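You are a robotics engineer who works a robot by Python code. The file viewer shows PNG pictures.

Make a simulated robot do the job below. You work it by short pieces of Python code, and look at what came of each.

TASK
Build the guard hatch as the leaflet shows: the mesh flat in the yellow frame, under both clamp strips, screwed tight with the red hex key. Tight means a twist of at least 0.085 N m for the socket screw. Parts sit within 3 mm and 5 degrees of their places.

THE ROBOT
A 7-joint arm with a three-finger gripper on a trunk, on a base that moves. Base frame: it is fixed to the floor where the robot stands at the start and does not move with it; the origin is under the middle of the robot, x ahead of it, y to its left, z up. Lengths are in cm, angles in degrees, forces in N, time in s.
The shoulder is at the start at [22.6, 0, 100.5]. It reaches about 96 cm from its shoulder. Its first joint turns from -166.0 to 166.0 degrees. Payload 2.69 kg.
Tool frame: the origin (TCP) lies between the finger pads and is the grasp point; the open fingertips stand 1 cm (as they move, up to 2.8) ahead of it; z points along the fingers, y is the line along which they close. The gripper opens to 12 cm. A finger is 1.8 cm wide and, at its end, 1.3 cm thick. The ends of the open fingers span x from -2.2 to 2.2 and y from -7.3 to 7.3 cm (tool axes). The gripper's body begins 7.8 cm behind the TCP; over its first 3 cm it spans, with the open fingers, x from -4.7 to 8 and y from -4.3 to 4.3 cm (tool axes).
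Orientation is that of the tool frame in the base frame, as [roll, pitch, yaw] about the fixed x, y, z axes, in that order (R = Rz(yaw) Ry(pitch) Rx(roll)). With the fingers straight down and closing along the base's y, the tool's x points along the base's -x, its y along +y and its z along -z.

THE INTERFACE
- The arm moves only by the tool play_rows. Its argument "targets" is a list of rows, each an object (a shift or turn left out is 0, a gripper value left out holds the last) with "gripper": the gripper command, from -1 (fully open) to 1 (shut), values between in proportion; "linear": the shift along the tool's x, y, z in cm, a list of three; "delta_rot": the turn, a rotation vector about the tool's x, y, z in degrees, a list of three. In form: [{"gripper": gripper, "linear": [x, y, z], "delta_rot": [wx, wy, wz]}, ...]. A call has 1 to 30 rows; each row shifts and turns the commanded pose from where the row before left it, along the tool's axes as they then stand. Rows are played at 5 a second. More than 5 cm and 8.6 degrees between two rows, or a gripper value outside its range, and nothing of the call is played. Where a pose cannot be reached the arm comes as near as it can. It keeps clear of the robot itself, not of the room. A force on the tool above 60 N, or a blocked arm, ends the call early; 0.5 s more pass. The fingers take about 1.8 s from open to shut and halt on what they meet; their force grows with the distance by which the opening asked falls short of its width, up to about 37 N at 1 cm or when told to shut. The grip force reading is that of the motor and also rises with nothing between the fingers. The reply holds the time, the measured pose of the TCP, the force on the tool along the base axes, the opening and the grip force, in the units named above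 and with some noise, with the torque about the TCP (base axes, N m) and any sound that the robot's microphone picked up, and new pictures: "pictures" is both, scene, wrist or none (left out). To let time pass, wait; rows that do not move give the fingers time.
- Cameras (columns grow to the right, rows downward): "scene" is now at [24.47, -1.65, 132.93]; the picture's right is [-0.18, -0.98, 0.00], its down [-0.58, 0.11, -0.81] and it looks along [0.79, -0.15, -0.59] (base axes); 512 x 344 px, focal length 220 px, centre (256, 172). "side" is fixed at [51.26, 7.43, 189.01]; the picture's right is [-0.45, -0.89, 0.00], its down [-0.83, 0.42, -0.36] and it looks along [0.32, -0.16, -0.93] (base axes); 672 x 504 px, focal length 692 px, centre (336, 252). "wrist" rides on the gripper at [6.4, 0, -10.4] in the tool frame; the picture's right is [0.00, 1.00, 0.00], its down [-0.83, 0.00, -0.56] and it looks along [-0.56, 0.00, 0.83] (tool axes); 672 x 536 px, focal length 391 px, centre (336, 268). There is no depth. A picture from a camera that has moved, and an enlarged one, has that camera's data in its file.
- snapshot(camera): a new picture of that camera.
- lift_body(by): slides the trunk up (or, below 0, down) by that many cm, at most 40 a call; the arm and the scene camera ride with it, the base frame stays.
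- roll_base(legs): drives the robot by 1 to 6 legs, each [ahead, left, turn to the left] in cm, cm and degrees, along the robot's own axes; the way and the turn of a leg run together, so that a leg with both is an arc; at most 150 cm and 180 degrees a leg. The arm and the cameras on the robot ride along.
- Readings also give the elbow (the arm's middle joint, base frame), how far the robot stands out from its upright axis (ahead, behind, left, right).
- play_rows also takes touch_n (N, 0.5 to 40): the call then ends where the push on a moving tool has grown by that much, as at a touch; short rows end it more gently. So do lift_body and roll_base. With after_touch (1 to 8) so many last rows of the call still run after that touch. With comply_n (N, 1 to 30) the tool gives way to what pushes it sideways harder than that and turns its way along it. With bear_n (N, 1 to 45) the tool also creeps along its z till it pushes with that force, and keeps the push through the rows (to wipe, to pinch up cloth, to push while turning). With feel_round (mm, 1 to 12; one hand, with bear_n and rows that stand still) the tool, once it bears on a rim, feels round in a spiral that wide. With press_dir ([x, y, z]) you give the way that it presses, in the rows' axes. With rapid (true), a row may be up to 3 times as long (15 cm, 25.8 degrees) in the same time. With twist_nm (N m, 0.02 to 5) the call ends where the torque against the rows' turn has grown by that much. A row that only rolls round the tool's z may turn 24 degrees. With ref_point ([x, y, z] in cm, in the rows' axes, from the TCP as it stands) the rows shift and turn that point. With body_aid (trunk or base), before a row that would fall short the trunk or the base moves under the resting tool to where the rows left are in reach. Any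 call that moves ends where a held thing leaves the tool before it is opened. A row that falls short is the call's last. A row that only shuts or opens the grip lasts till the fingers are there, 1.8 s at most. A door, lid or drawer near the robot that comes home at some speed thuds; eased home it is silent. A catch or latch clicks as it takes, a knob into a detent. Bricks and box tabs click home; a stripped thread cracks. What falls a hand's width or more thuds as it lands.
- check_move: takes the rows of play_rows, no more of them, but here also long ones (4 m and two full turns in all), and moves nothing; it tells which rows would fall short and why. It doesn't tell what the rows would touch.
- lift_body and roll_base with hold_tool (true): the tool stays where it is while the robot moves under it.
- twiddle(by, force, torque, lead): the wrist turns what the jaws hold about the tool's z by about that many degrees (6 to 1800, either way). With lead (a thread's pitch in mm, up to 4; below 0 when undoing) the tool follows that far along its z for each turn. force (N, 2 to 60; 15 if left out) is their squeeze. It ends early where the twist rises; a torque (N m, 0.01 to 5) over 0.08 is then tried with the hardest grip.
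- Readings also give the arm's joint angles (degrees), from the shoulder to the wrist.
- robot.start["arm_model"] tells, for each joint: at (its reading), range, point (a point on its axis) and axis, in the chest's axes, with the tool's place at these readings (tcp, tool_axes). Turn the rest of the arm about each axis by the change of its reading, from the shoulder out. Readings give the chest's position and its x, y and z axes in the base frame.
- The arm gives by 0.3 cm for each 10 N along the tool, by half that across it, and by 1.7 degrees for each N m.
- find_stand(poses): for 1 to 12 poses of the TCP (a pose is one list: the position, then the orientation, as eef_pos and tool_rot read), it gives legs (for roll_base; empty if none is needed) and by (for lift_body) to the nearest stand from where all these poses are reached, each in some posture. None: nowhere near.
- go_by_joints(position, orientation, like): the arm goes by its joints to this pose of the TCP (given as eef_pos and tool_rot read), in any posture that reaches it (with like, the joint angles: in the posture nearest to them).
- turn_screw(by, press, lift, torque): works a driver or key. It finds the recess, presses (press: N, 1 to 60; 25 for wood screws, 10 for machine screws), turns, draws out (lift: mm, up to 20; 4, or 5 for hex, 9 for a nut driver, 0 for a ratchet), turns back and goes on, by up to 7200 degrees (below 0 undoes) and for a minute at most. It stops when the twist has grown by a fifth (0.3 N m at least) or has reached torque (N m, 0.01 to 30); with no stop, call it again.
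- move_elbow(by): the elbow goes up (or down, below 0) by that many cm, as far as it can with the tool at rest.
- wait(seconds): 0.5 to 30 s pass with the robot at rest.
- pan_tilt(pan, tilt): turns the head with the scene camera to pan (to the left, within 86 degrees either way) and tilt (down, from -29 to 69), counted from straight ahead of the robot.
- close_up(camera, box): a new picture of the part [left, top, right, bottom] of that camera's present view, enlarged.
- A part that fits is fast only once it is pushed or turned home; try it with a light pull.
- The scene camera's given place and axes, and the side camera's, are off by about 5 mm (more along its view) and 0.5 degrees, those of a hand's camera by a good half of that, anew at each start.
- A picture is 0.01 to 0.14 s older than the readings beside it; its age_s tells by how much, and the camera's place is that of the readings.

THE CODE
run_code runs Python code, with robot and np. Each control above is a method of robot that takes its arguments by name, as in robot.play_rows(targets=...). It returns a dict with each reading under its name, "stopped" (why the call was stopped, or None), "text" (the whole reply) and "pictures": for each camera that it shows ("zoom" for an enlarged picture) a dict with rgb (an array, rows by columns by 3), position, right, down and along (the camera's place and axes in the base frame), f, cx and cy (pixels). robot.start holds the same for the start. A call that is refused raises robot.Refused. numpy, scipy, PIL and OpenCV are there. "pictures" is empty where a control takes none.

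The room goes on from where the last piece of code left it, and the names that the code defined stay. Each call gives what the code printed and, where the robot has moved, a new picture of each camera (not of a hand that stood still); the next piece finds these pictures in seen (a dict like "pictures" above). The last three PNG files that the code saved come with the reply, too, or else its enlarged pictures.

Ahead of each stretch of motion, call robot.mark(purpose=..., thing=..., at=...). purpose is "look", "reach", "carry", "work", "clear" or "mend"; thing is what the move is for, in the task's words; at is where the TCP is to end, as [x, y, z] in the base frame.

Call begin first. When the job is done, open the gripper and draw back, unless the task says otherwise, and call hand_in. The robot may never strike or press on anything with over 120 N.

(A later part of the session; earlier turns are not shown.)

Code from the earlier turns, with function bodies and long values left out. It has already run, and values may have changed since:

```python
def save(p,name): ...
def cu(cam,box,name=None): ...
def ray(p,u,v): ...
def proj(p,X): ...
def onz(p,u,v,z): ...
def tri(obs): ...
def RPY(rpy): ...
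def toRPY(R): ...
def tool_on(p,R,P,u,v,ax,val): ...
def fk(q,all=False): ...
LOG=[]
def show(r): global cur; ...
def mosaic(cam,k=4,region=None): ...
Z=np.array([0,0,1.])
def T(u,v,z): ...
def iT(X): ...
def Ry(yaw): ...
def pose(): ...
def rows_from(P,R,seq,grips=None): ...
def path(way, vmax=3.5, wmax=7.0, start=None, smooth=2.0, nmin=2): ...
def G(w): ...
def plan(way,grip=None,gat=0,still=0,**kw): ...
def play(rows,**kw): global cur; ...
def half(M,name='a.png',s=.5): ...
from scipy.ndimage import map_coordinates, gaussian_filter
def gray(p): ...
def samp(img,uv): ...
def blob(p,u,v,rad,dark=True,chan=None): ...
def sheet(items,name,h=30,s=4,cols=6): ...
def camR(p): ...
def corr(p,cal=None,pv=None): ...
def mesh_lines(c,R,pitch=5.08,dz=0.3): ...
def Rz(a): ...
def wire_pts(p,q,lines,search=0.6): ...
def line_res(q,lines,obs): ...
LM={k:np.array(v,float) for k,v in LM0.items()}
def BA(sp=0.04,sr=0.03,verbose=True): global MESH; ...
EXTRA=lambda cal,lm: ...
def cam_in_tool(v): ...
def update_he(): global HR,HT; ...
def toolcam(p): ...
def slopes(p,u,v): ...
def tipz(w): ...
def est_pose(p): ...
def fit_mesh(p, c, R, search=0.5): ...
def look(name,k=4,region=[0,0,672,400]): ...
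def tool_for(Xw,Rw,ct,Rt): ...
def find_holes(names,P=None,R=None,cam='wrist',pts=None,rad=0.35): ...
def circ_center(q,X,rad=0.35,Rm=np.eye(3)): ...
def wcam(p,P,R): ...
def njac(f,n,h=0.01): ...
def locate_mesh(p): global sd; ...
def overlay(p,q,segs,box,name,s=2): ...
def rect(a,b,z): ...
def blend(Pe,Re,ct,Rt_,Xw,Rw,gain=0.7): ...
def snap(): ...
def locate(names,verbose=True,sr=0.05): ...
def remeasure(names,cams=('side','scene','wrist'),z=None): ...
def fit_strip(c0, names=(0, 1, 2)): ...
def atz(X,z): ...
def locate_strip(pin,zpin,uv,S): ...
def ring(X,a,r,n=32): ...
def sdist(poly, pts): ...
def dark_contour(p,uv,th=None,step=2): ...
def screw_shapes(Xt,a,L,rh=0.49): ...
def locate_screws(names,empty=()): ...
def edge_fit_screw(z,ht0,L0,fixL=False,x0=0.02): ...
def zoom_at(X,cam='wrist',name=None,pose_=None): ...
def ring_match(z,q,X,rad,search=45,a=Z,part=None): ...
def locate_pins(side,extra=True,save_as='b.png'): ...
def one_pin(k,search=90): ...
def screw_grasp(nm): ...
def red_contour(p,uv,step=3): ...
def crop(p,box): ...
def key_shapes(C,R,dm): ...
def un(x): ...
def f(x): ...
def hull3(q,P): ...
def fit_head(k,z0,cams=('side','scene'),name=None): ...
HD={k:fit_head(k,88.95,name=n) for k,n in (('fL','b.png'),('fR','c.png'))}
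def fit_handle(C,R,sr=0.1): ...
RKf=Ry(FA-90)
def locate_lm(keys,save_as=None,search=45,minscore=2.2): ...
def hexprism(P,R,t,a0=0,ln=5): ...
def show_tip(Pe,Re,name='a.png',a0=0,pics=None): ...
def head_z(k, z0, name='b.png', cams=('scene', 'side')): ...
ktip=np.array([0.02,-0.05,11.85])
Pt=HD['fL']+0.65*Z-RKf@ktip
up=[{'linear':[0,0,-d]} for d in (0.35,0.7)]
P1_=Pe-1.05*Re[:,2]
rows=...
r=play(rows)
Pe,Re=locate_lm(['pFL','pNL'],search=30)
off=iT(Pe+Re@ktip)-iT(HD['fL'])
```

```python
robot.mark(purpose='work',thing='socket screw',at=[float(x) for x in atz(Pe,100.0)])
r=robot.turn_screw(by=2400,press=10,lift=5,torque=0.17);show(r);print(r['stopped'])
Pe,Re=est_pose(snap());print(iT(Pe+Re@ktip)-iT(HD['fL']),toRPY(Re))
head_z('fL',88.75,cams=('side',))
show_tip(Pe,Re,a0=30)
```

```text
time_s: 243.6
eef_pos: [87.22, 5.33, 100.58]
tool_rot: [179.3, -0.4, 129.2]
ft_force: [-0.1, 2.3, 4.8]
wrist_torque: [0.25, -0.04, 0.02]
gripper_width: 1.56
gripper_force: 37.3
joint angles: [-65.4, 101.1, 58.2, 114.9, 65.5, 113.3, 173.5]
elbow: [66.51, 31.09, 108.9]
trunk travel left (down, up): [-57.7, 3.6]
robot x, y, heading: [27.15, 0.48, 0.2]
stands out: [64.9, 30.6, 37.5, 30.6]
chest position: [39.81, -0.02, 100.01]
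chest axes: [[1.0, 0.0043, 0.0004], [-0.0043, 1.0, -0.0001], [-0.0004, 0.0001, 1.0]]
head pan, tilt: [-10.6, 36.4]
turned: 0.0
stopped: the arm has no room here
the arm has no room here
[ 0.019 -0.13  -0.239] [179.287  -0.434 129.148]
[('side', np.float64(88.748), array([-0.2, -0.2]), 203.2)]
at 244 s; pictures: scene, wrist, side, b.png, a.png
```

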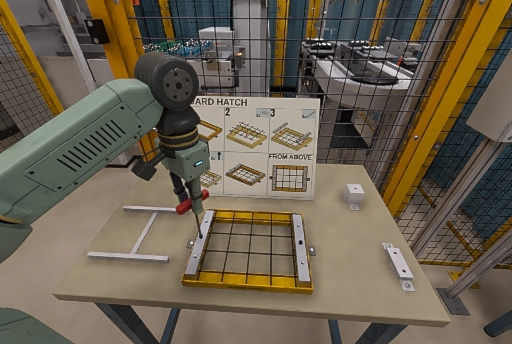

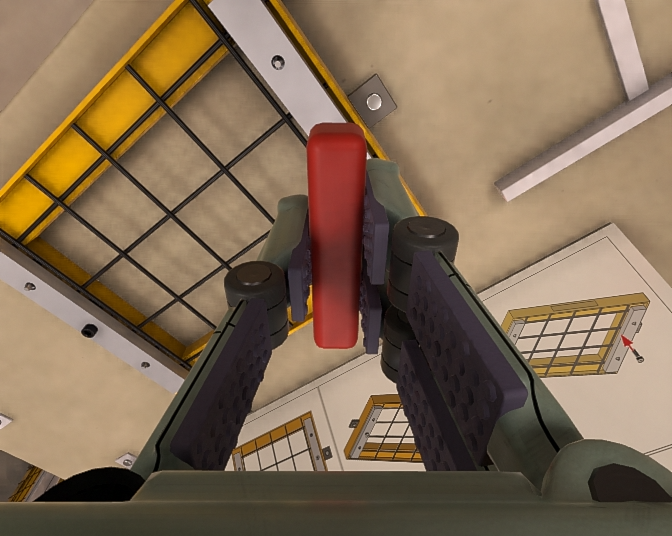

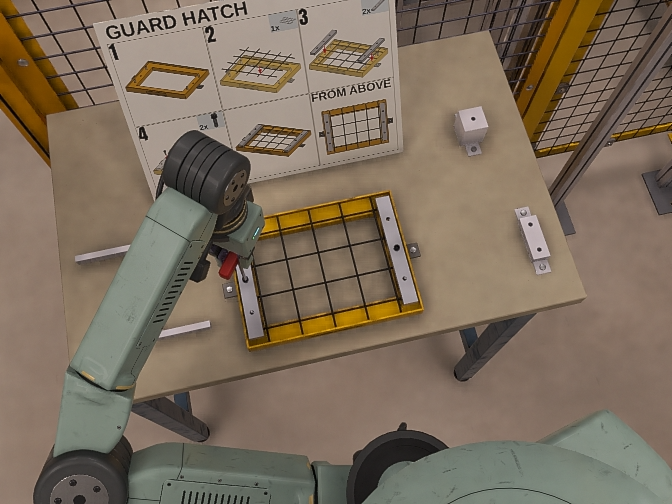

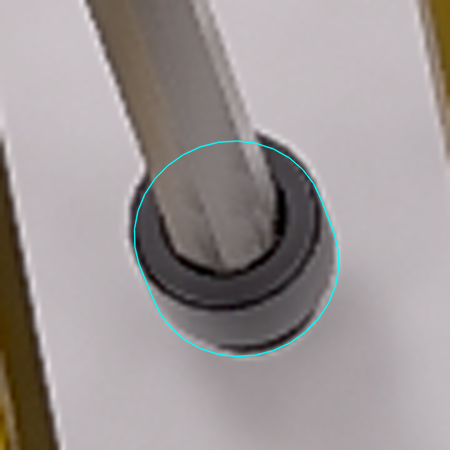

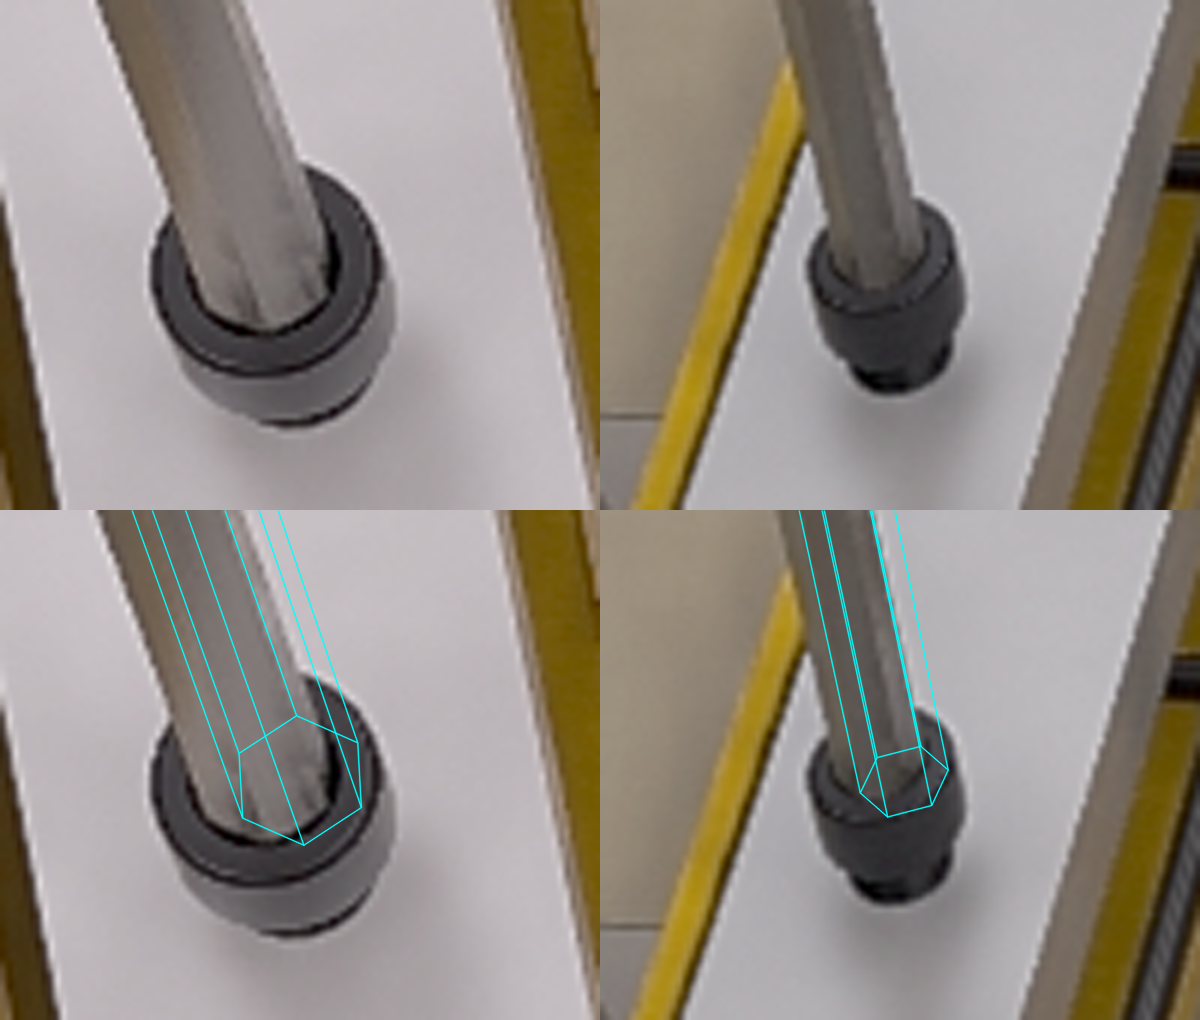

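```python
rows=[{'linear':[0,0,-0.9]}]+[{'delta_rot':[0,0,-20]}]*15+[{'linear':[0,0,0.9]}]+[{'delta_rot':[0,0,20]}]*13
c=robot.check_move(targets=rows);print(c['text'])
for l in LOG:
    k="joints allow a turn about the tool's z of"
    if k in l and l['joint angles'][0]<-55: print(l['joint angles'],l[k],round(l['joint angles'][6]+l[k][1]))
Pe,Re=locate_lm(['pNL'],search=45);print('socket axis in tool',Re.T@(atz(HD['fL'],88.6)-Pe),Pe,toRPY(Re))
save(cu('scene',[60,40,280,260]),'a.png')
```

```text
every row is in reach
[-73.9, 108.1, 78.7, 96.6, 70.5, 98.5, -11.7] [180.0, -80.0] -92
[-74.2, 104.7, 82.8, 99.4, 74.5, 94.5, -12.9] [180.0, -130.0] -143
[-74.1, 103.5, 84.2, 100.3, 75.8, 93.1, -13.4] [180.0, -150.0] -163
[-74.2, 103.5, 84.2, 100.3, 75.8, 93.1, -13.4] [180.0, -150.0] -163
[-74.0, 110.4, 76.3, 123.1, 65.7, 89.5, -37.1] [210.0, -40.0] -77
[-74.2, 109.5, 78.1, 124.2, 67.5, 88.2, -37.8] [210.0, -40.0] -78
[-74.4, 111.3, 74.8, 122.2, 64.1, 90.8, -36.8] [210.0, -30.0] -67
[-72.0, 103.2, 70.9, 121.8, 68.3, 98.4, -40.1] [210.0, -80.0] -120
[-71.8, 103.0, 71.6, 122.4, 69.0, 97.9, -40.6] [210.0, -80.0] -121
[-72.0, 102.0, 73.3, 123.4, 70.7, 96.7, -40.7] [210.0, -100.0] -141
[-64.5, 83.9, 63.2, 123.7, 79.9, 115.7, 155.9] [10.0, -290.0] -134
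[-65.9, 86.7, 65.2, 123.7, 78.5, 112.4, 156.5] [10.0, -240.0] -84
[-67.5, 94.0, 66.0, 122.1, 73.1, 107.9, 157.8] [10.0, -160.0] -2
[-69.2, 107.7, 61.2, 113.8, 61.1, 107.4, 50.6] [120.0, -50.0] 1
dx [-0.09   0.101 -0.012  0.007  0.006 -0.002] res [-0.004 -0.066] scores [('pNL', 3.43)]
socket axis in tool [-0.024  0.047 11.964] [ 87.157   5.309 100.562] [179.287  -0.443 129.146]
at 244 s; pictures: scene, wrist, side, a.png
```

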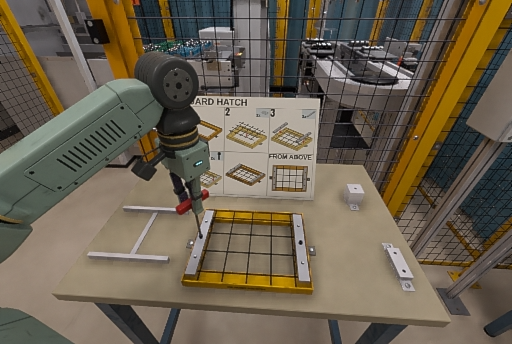

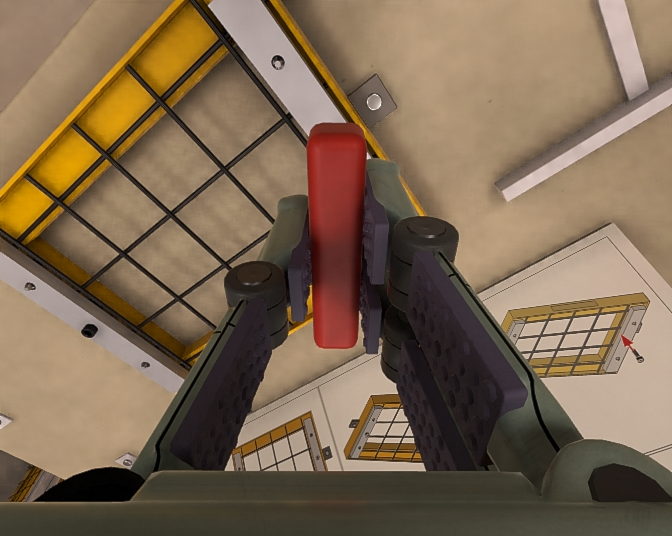

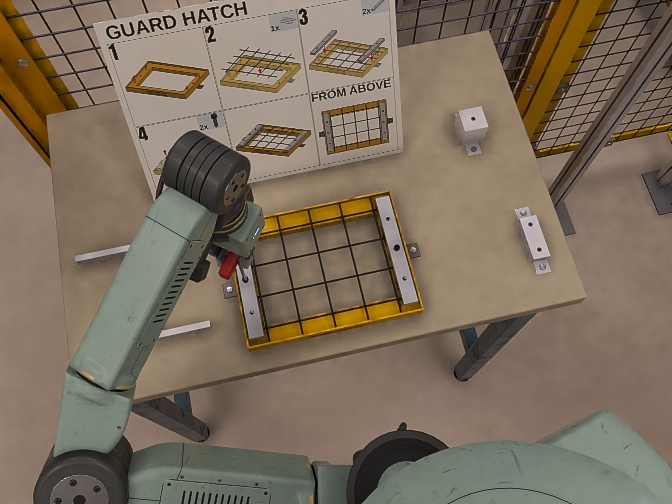

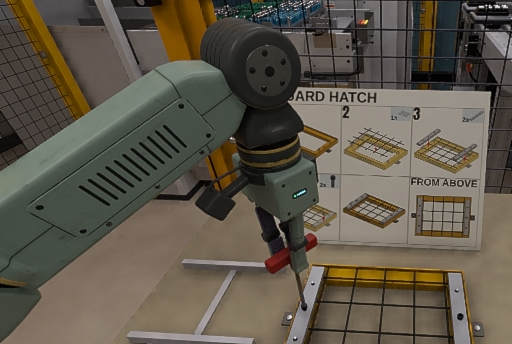

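```python
yaw_end=toRPY(Re)[2]
def turn_rows(total,step=24):
    n=int(np.ceil(abs(total)/step+0.9));w=np.ones(n);w[0]=w[-1]=0.55
    return [{'delta_rot':[0,0,float(a)]} for a in w/w.sum()*total]
robot.mark(purpose='work',thing='socket screw',at=[float(x) for x in atz(HD['fL'],100.0)])
r=play([{'linear':[0,0,-0.35]},{'linear':[0,0,-0.35]}]+turn_rows(-302))
ktip=np.array([-0.01,-0.03,11.85])
Pe,Re=locate_lm(['pFL','pNL'],search=40);off=iT(Pe+Re@ktip)-iT(HD['fL']);print(off,toRPY(Re))
show_tip(Pe,Re,a0=30)
```

```text
time_s: 247.4 | eef_pos: [87.32, 5.45, 100.97] | tool_rot: [-180.0, -0.2, 70.7] | ft_force: [-0.5, -0.3, 0.2] | wrist_torque: [-0.01, -0.04, 0.01] | gripper_width: 1.56 | gripper_force: 36.7 | joint angles: [-73.1, 114.8, 65.4, 114.1, 57.1, 100.2, -119.9] | elbow: [62.17, 30.02, 116.49] | joints allow a turn about the tool's z of: [300.0, -10.0] | STOP: None
dx [ 0.028  0.141 -0.011  0.013  0.013  0.062] res [-0.026 -0.692  0.018  0.623] scores [('pFL', 3.41), ('pNL', 3.46)]
[-0.063  0.024  0.28 ] [-179.901   -0.072   70.74 ]
at 247 s; pictures: scene, wrist, side, a.png
```

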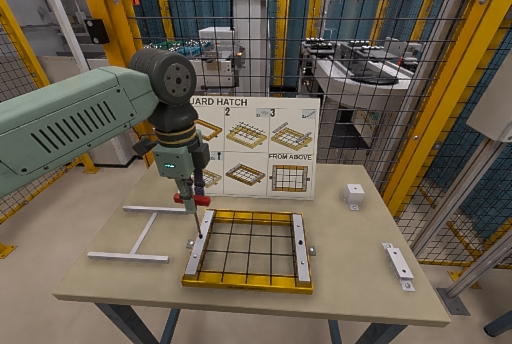

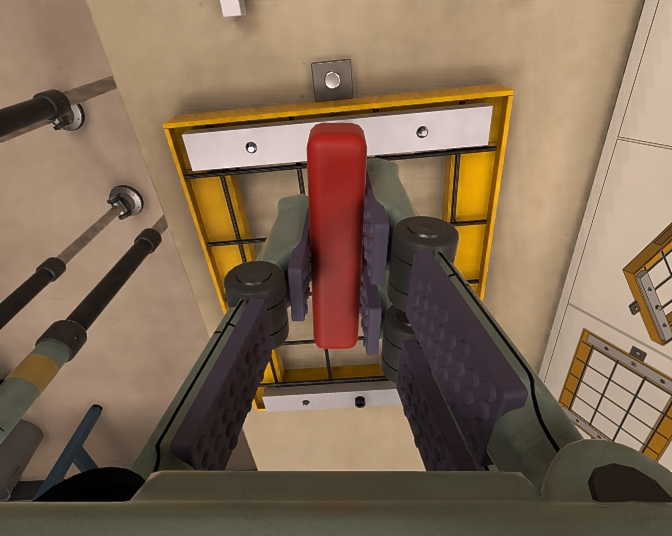

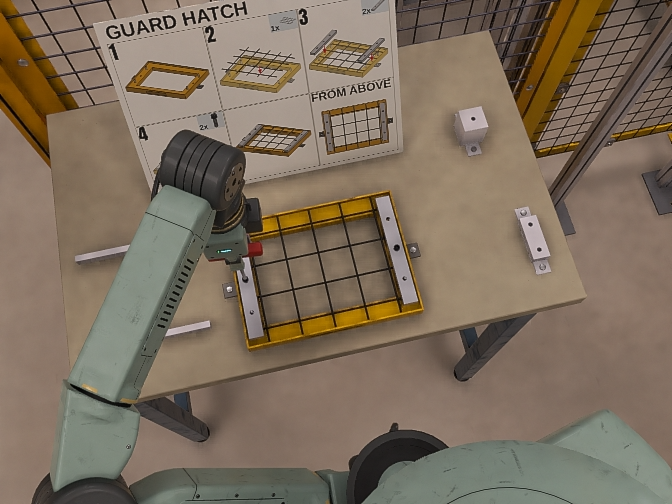

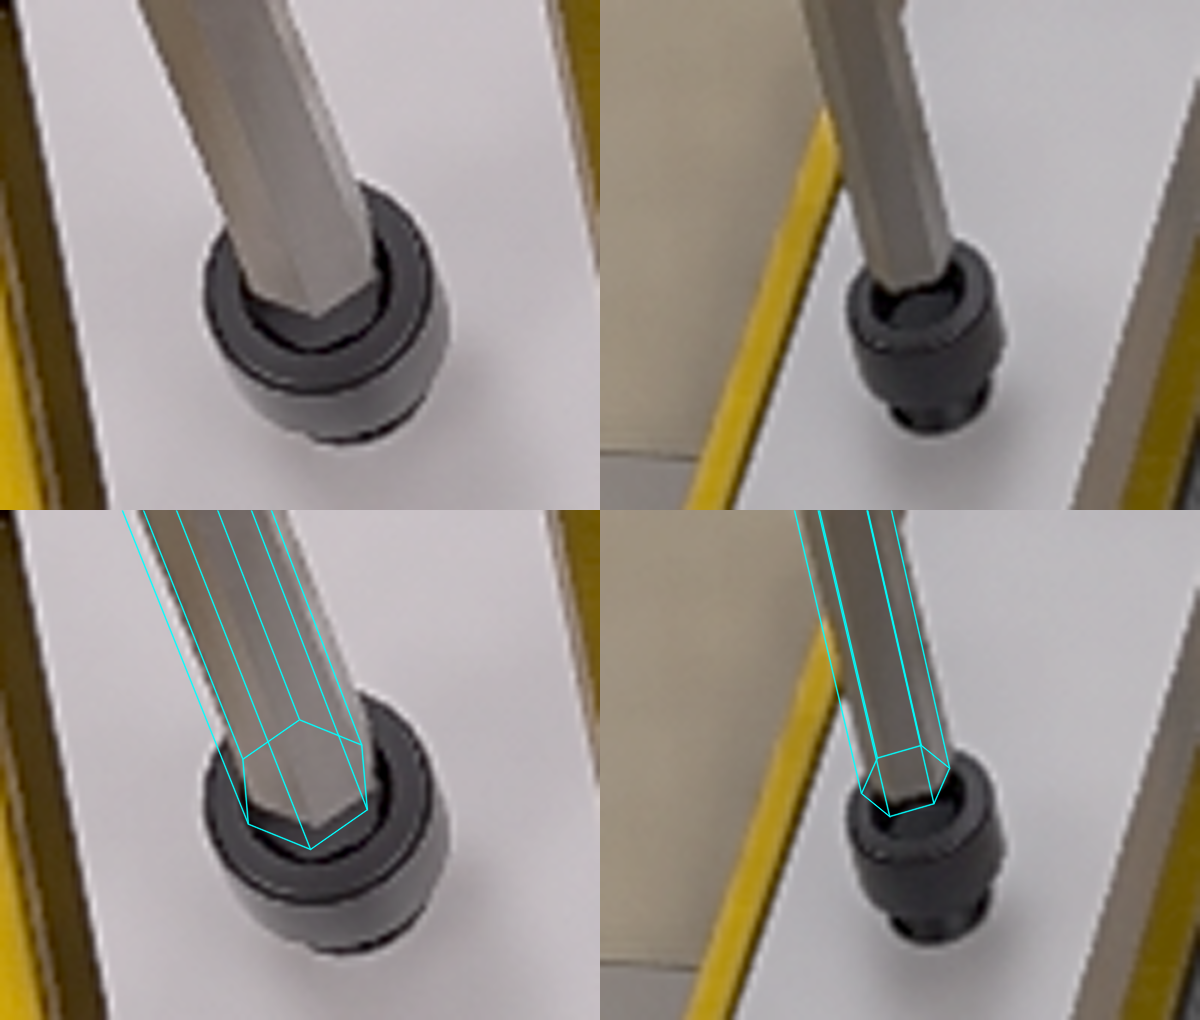

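```python
ktip=np.array([-0.025,0.0,11.75])
off=Pe+Re@ktip-HD['fL'];print(off)
cxy=-0.6*atz(off,0)
seq=[(Pe+cxy-0.3*Z,Re),(Pe+cxy-0.6*Z,Re),(Pe+cxy-0.88*Z,Re)]
r=play(rows_from(Pe,Re,seq))
Pe,Re=locate_lm(['pFL','pNL'],search=40);off=iT(Pe+Re@ktip)-iT(HD['fL']);print(off,toRPY(Re))
show_tip(Pe,Re,a0=30)
```

```text
[-0.032  0.014  0.379]
time_s: 248.2 | eef_pos: [87.22, 5.34, 100.64] | tool_rot: [179.9, -0.3, 70.5] | ft_force: [1.1, 0.2, 8.9] | wrist_torque: [0.02, -0.02, -0.03] | gripper_width: 1.56 | gripper_force: 36.4 | joint angles: [-73.2, 114.4, 65.8, 114.7, 57.6, 99.6, -120.0] | elbow: [62.27, 29.93, 116.02] | joints allow a turn about the tool's z of: [300.0, -10.0] | STOP: None
dx [ 0.049  0.11  -0.034  0.008 -0.     0.012] res [-0.012 -0.168  0.021  0.097] scores [('pFL', 3.38), ('pNL', 3.46)]
[-0.036  0.002 -0.081] [179.946  -0.228  70.723]
at 248 s; pictures: scene, wrist, side, a.png
```

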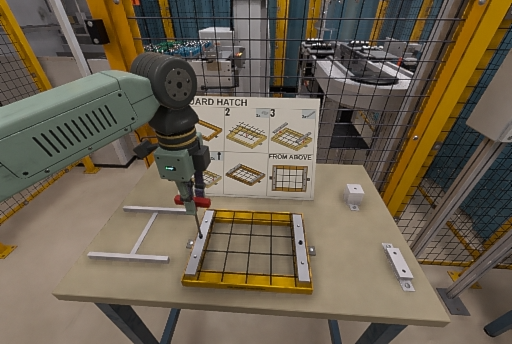

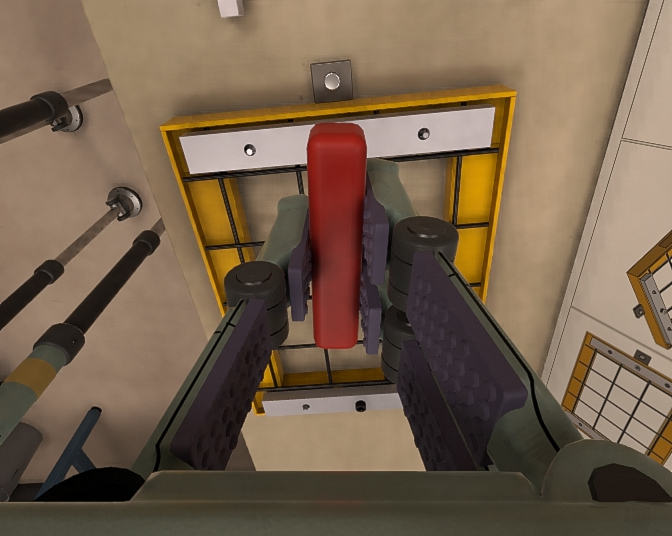

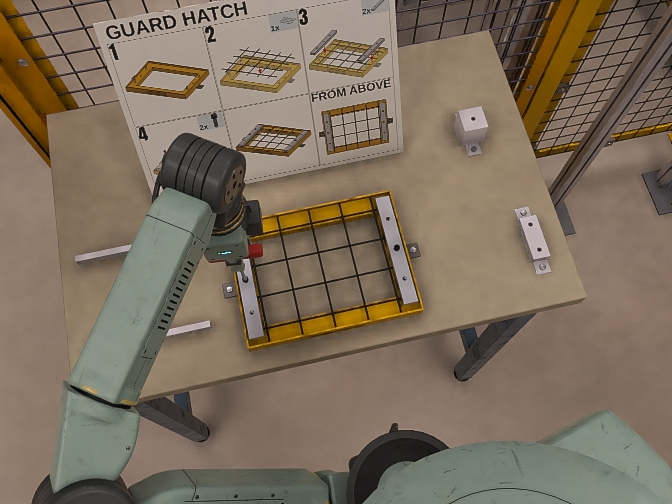

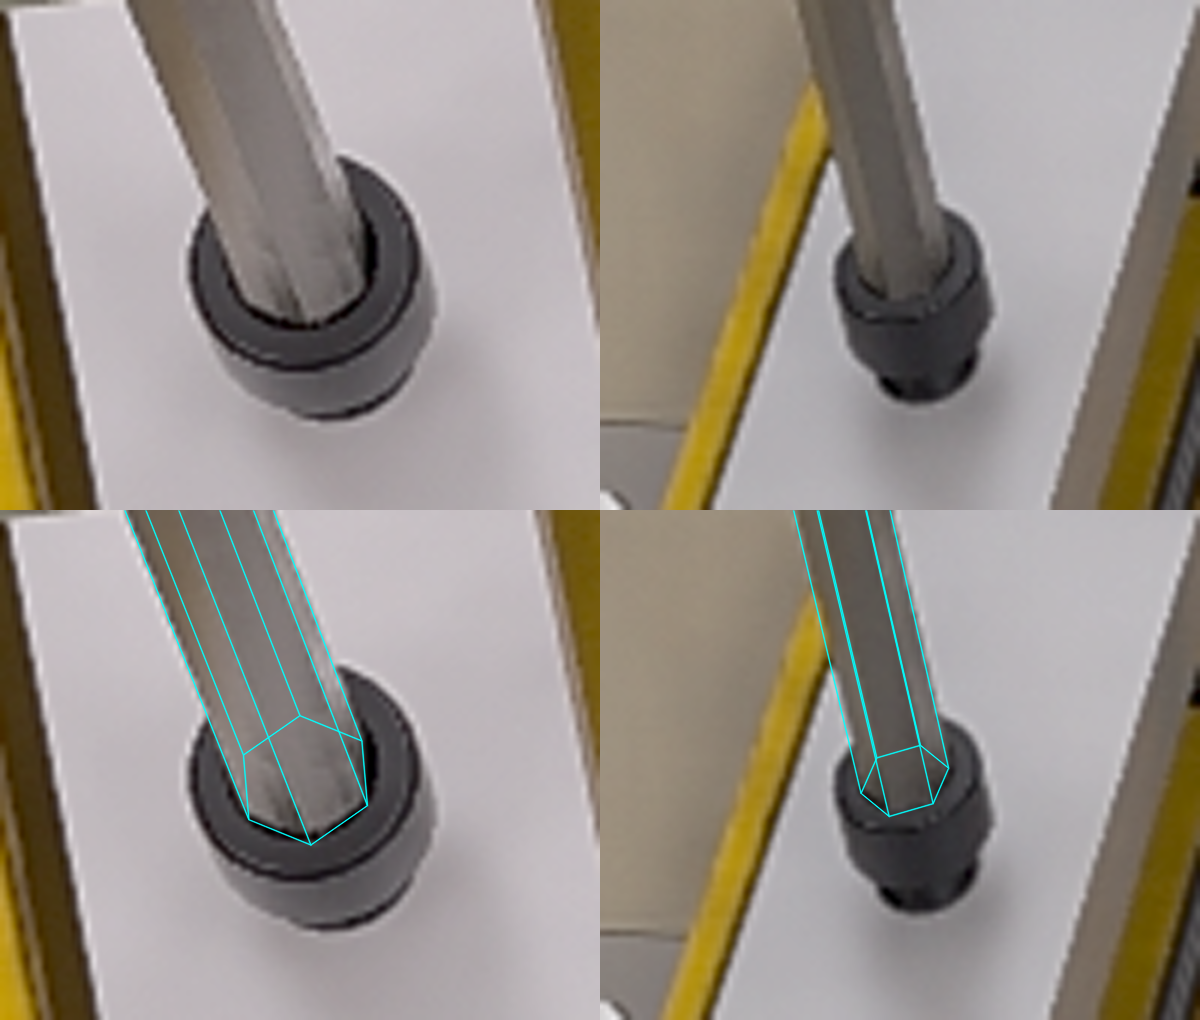

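```python
rows=[{'delta_rot':[0,0,12.]}]*5+[{'delta_rot':[0,0,20.]}]*10+[{'delta_rot':[0,0,10.]}]
r=play(rows,bear_n=6,twist_nm=0.12)
Pe,Re=locate_lm(['pNL','pNR','pFR'],search=45);off=iT(Pe+Re@ktip)-iT(HD['fL']);print(Pe,off,toRPY(Re))
def head_top(k,z0,name='b.png'):
    # head height from the scene camera: outline of the head's lower half, the pin as reference
    X=atz(HD[k],z0);p=zoom_at(X,'scene');q=dict(corr(p));pin='pN'+k[1]
    uvp,_=ring_match(p,q,LM[pin],0.15,search=4);dd=uvp-proj(q,LM[pin]);q['cx']+=dd[0];q['cy']+=dd[1]
    g=gaussian_filter(np.asarray(p['rgb']).astype(np.float32).mean(2),0.7);best=[]
    for z in np.arange(88.4,89.05,0.005):
        uv=proj(q,hull3(q,screw_shapes(atz(X,z),Z,0.7,rh=0.49)[0]));m=(uv[1:]+uv[:-1])/2;t=uv[1:]-uv[:-1];L=np.linalg.norm(t,axis=1)+1e-9
        n=np.stack([t[:,1],-t[:,0]],1)/L[:,None];n*=np.sign(((m-m.mean(0))*n).sum(1))[:,None]
        best.append((((samp(g,m+n)-samp(g,m-n))*L).sum(),z))
    z=max(best)[1];u,v=proj(q,X).astype(int)
    overlay(p,q,[hull3(q,screw_shapes(atz(X,z),Z,0.7,rh=0.49)[0])],[u-35,v-35,u+35,v+35],name,7);print('head top',round(z,3),dd);return z
hz=head_top('fL',88.85);print('TCP over head',Pe[2]-hz)
show_tip(Pe,Re,a0=30)
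```

```text
time_s: 252.0 | eef_pos: [87.42, 5.43, 100.31] | tool_rot: [179.9, 0.1, 160.4] | ft_force: [-0.6, -0.6, 4.6] | wrist_torque: [-0.15, 0.07, 0.0] | gripper_width: 1.56 | gripper_force: 36.6 | joint angles: [-63.7, 97.4, 56.3, 115.1, 67.3, 116.4, 140.9] | elbow: [68.31, 30.54, 106.48] | joints allow a turn about the tool's z of: [30.0, -110.0] | STOP: None
dx [-0.166  0.225  0.514 -0.017  0.011 -0.351] res [ 0.412  0.219 -0.471 -0.323] scores [('pNL', 2.47), ('pFR', 2.46)]
[ 87.14    5.447 100.849] [-0.045 -0.048  0.135] [179.864   0.199 160.039]
head top 88.815 [ 0.6 -1. ]
TCP over head 12.033852520549203
at 252 s; pictures: scene, wrist, side, b.png, a.png
```

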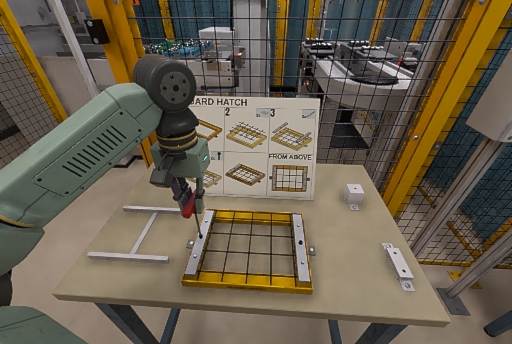

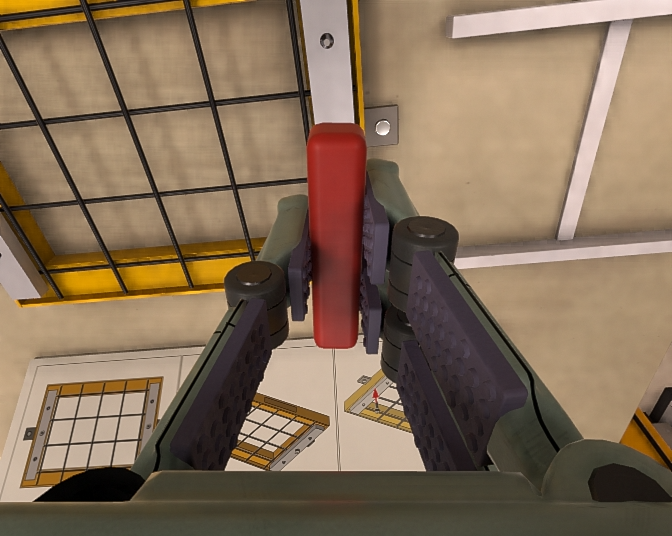

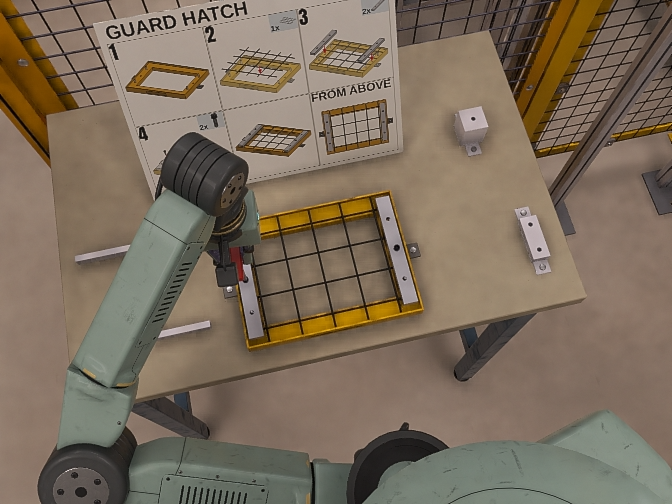

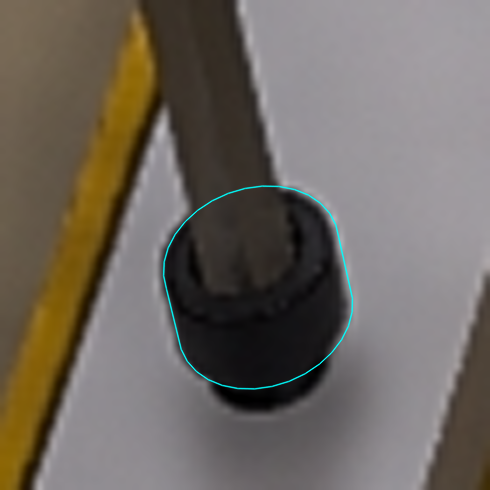

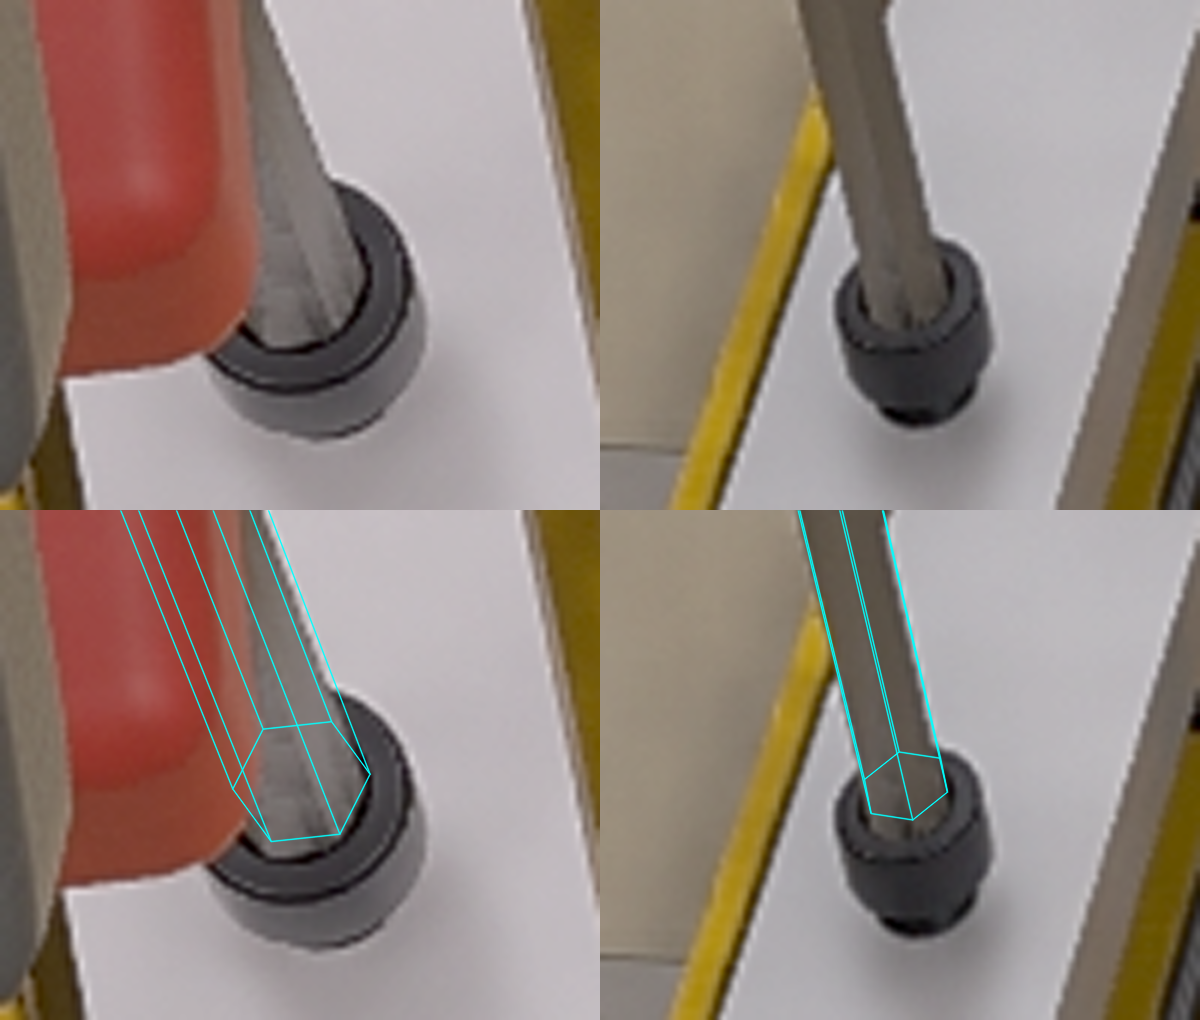

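```python
def reset_key(back,hz,pins=('pFL','pNL')):
    global Pe,Re
    rows=[{'linear':[0,0,-0.4]},{'linear':[0,0,-0.45]}]+turn_rows(-back)
    c=robot.check_move(targets=rows)['text'];print(c);assert c.startswith('every')
    play(rows)
    Pe,Re=locate_lm(list(pins),search=45,minscore=2.9)
    off=Pe+Re@ktip-atz(HD['fL'],hz);print('tip off',off,toRPY(Re))
    assert np.abs(off[:2]).max()<0.35 and 0.05<off[2]<0.8
    cxy=-0.7*atz(off,0);D=off[2]+0.45
    r=play(rows_from(Pe,Re,[(Pe+cxy-0.3*D*Z,Re),(Pe+cxy-0.68*D*Z,Re),(Pe+cxy-D*Z,Re)]))
    Pe,Re=locate_lm(list(pins),search=45,minscore=2.9)
    off=Pe+Re@ktip-atz(HD['fL'],hz);print('tip in',off);return off
off=reset_key(302,hz)
if np.abs(off[:2]).max()<0.12:
    r=play([{'delta_rot':[0,0,10.]}]+[{'delta_rot':[0,0,20.]}]*14+[{'delta_rot':[0,0,12.]}],bear_n=6,twist_nm=0.12)
    hz=head_top('fL',88.75);Pe,Re=est_pose(snap());print('TCP over head',Pe[2]-hz)
show_tip(Pe,Re,a0=30)
```

```text
every row is in reach
time_s: 255.7 | eef_pos: [87.24, 5.25, 100.92] | tool_rot: [179.8, -0.1, 102.8] | ft_force: [-1.5, -0.6, -0.7] | wrist_torque: [0.02, -0.02, -0.02] | gripper_width: 1.56 | gripper_force: 36.0 | joint angles: [-74.6, 117.7, 67.1, 114.6, 55.6, 97.0, -150.5] | elbow: [61.1, 29.53, 117.87] | joints allow a turn about the tool's z of: [330.0, 0.0] | STOP: None
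dx [-0.082  0.086  0.059  0.004 -0.001 -0.025] res [-0.031  0.296 -0.008 -0.296] scores [('pFL', 3.46), ('pNL', 3.46)]
tip off [ 0.022 -0.066  0.293] [179.777  -0.126 102.998]
time_s: 256.6 | eef_pos: [87.42, 5.43, 100.39] | tool_rot: [-179.9, -0.1, 102.9] | ft_force: [-0.4, -0.7, 1.2] | wrist_torque: [-0.04, 0.0, 0.03] | gripper_width: 1.56 | gripper_force: 36.7 | joint angles: [-74.6, 117.3, 67.8, 114.8, 55.9, 96.6, -150.3] | elbow: [61.09, 29.59, 117.91] | joints allow a turn about the tool's z of: [330.0, 0.0] | STOP: None
dx [-0.096 -0.022 -0.024  0.001  0.019  0.049] res [ 0.176 -0.508 -0.214  0.442] scores [('pFL', 3.44), ('pNL', 3.46)]
tip in [-0.022  0.005 -0.25 ]
time_s: 260.2 | eef_pos: [87.22, 5.4, 100.28] | tool_rot: [179.8, -0.1, 160.9] | ft_force: [-0.7, -1.2, 4.4] | wrist_torque: [-0.13, 0.13, 0.0] | gripper_width: 1.56 | gripper_force: 36.9 | joint angles: [-63.6, 97.3, 56.6, 115.1, 67.4, 116.4, 140.4] | elbow: [68.12, 30.92, 106.68] | joints allow a turn about the tool's z of: [30.0, -110.0] | STOP: None
head top 88.775 [1.  0.2]
TCP over head 11.459547549736243
at 260 s; pictures: scene, wrist, side, b.png, a.png
```

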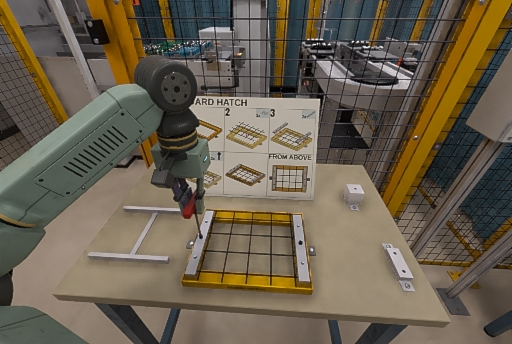

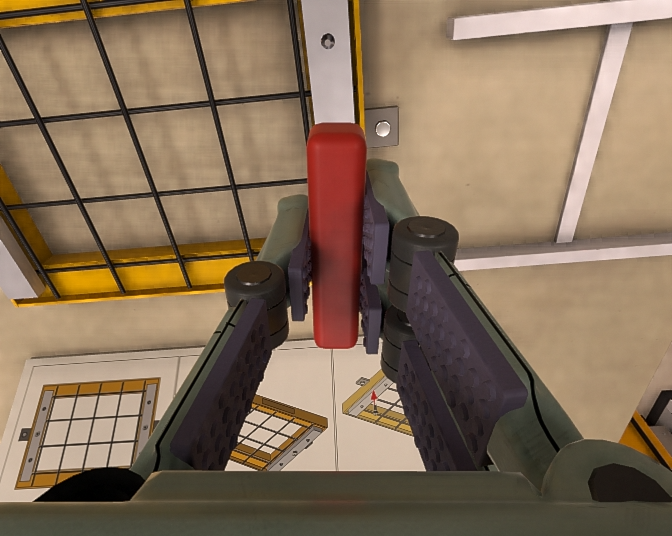

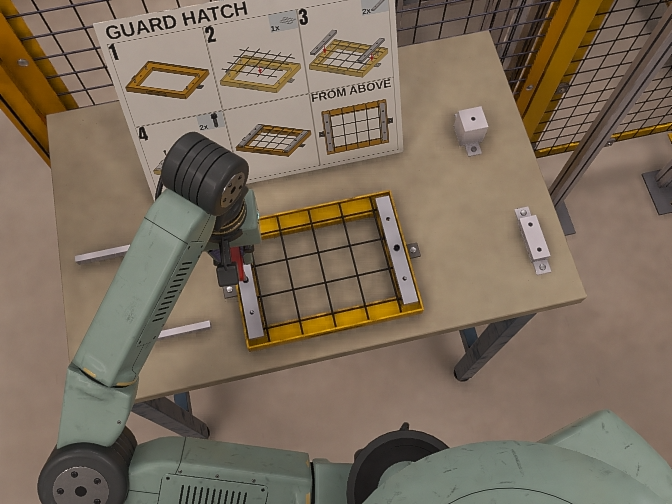

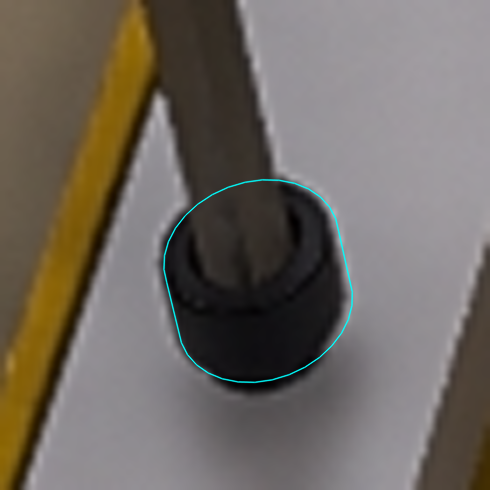

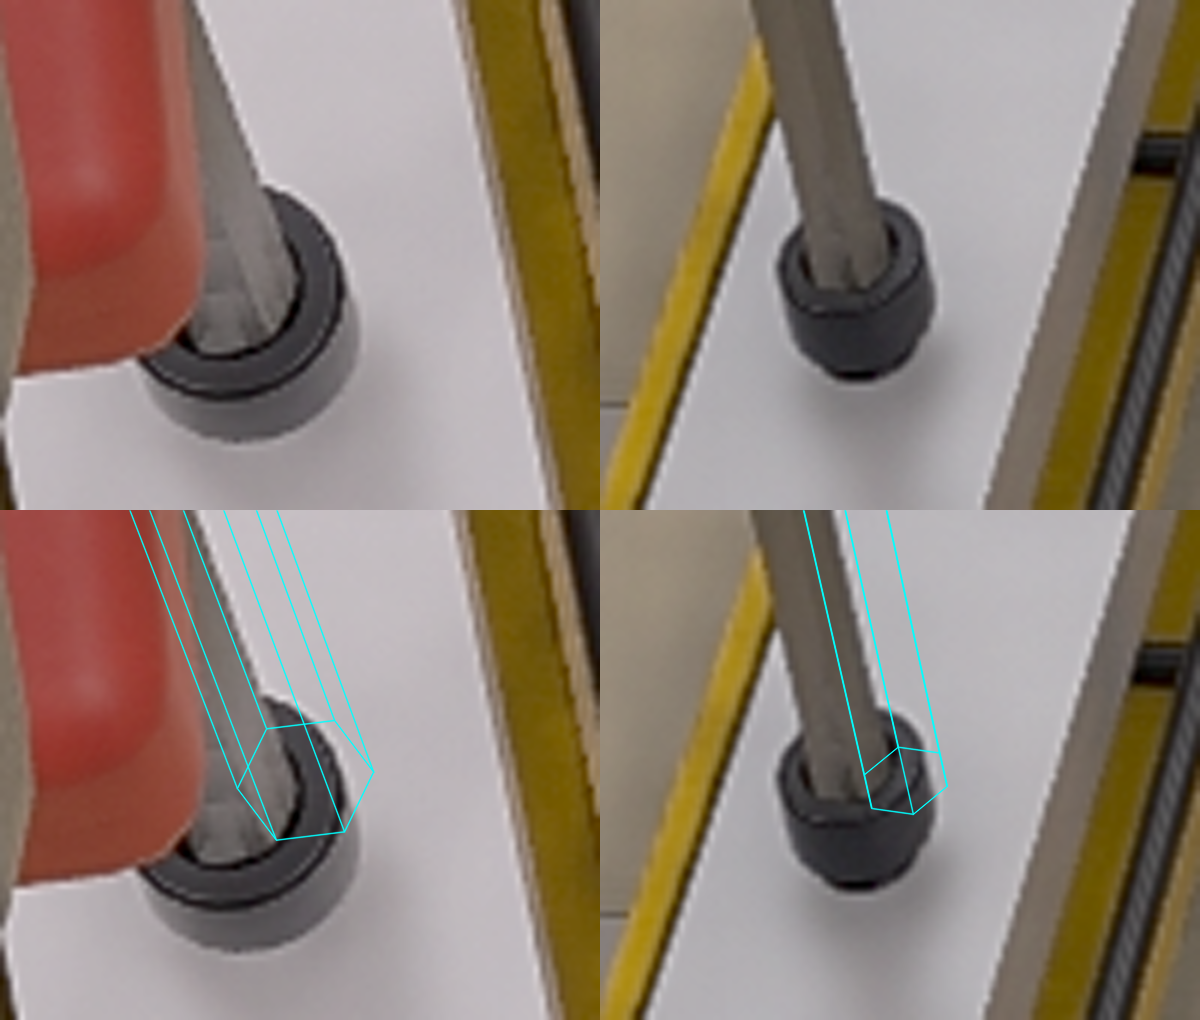

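```python
hz=88.75
for rows in ([{'delta_rot':[0,0,10.]}]+[{'delta_rot':[0,0,20.]}]*14+[{'delta_rot':[0,0,12.]}],
             [{'delta_rot':[0,0,10.]}]+[{'delta_rot':[0,0,19.]}]*8+[{'delta_rot':[0,0,10.]}]*14):
    off=reset_key(302,hz)
    assert np.abs(off[:2]).max()<0.12
    r=play(rows,bear_n=6,twist_nm=0.11)
    m=head_top('fL',hz-0.083);hz=0.5*(hz-0.083)+0.5*m;Pe,Re=est_pose(snap());print('hz',hz,'TCP over head',Pe[2]-hz)
    if r['stopped']: break
```

```text
every row is in reach
time_s: 264.0 | eef_pos: [87.29, 5.61, 100.78] | tool_rot: [-179.8, -0.3, 102.8] | ft_force: [-0.7, 0.7, -0.5] | wrist_torque: [0.02, 0.03, -0.01] | gripper_width: 1.56 | gripper_force: 36.6 | joint angles: [-74.5, 117.4, 67.1, 114.3, 55.6, 97.5, -150.3] | elbow: [61.41, 29.47, 117.94] | joints allow a turn about the tool's z of: [330.0, 0.0] | STOP: None
dx [-0.069  0.139 -0.042  0.012  0.017  0.048] res [ 0.223 -0.54  -0.223  0.389] scores [('pFL', 3.43), ('pNL', 3.46)]
tip off [-0.029  0.091  0.337] [-179.809   -0.222  102.86 ]
time_s: 264.8 | eef_pos: [87.28, 5.35, 100.08] | tool_rot: [-179.7, -0.3, 102.8] | ft_force: [0.1, -0.4, 5.7] | wrist_torque: [0.02, 0.04, -0.01] | gripper_width: 1.56 | gripper_force: 36.5 | joint angles: [-74.3, 117.1, 67.9, 114.7, 56.0, 96.9, -150.3] | elbow: [61.43, 29.6, 117.94] | joints allow a turn about the tool's z of: [330.0, 0.0] | STOP: None
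dx [ 0.038  0.12  -0.032  0.007 -0.004 -0.005] res [-0.012  0.018  0.048 -0.077] scores [('pFL', 3.46), ('pNL', 3.46)]
tip in [-0.024  0.018 -0.276]
time_s: 268.6 | eef_pos: [87.33, 5.46, 100.07] | tool_rot: [179.9, -0.1, 161.1] | ft_force: [-2.2, -1.4, 3.9] | wrist_torque: [-0.11, 0.25, 0.02] | gripper_width: 1.56 | gripper_force: 36.5 | joint angles: [-63.6, 97.1, 56.6, 115.0, 67.4, 116.4, 140.4] | elbow: [68.26, 30.77, 106.38] | joints allow a turn about the tool's z of: [30.0, -110.0] | STOP: None
head top 88.675 [ 0.8 -0.4]
hz 88.67099999999988 TCP over head 11.402723200585783
every row is in reach
time_s: 272.3 | eef_pos: [87.41, 5.31, 100.75] | tool_rot: [179.9, -0.3, 102.6] | ft_force: [0.0, -0.4, -0.6] | wrist_torque: [-0.03, -0.03, 0.0] | gripper_width: 1.56 | gripper_force: 36.4 | joint angles: [-74.1, 116.9, 67.0, 114.3, 56.0, 97.8, -150.5] | elbow: [61.18, 29.4, 117.72] | joints allow a turn about the tool's z of: [330.0, 0.0] | STOP: None
dx [0.078 0.119 0.002 0.009 0.001 0.028] res [ 0.217 -0.294 -0.133  0.216] scores [('pFL', 3.42), ('pNL', 3.46)]
tip off [0.062 0.014 0.292] [-179.957   -0.372  102.597]
time_s: 273.1 | eef_pos: [87.35, 5.38, 100.2] | tool_rot: [179.9, -0.3, 102.6] | ft_force: [-0.1, -0.4, 2.5] | wrist_torque: [-0.03, 0.01, -0.01] | gripper_width: 1.56 | gripper_force: 36.6 | joint angles: [-74.4, 116.6, 67.4, 115.2, 56.5, 97.1, -150.7] | elbow: [61.38, 29.65, 117.35] | joints allow a turn about the tool's z of: [330.0, 0.0] | STOP: None
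dx [-0.126  0.178 -0.057  0.011  0.012  0.014] res [ 0.035 -0.211 -0.078  0.084] scores [('pFL', 3.41), ('pNL', 3.46)]
tip in [-0.033  0.01  -0.287]
time_s: 278.2 | eef_pos: [87.17, 5.48, 99.99] | tool_rot: [179.9, 0.2, 160.8] | ft_force: [-0.2, -0.2, 5.7] | wrist_torque: [-0.03, 0.04, -0.03] | gripper_width: 1.56 | gripper_force: 37.0 | joint angles: [-63.7, 96.9, 56.3, 115.4, 67.6, 116.4, 140.4] | elbow: [68.16, 30.82, 106.32] | joints allow a turn about the tool's z of: [30.0, -110.0] | STOP: None
head top 88.605 [ 0.6 -0.4]
hz 88.59649999999985 TCP over head 11.458216814836106
at 278 s; pictures: scene, wrist, side, b.png
```

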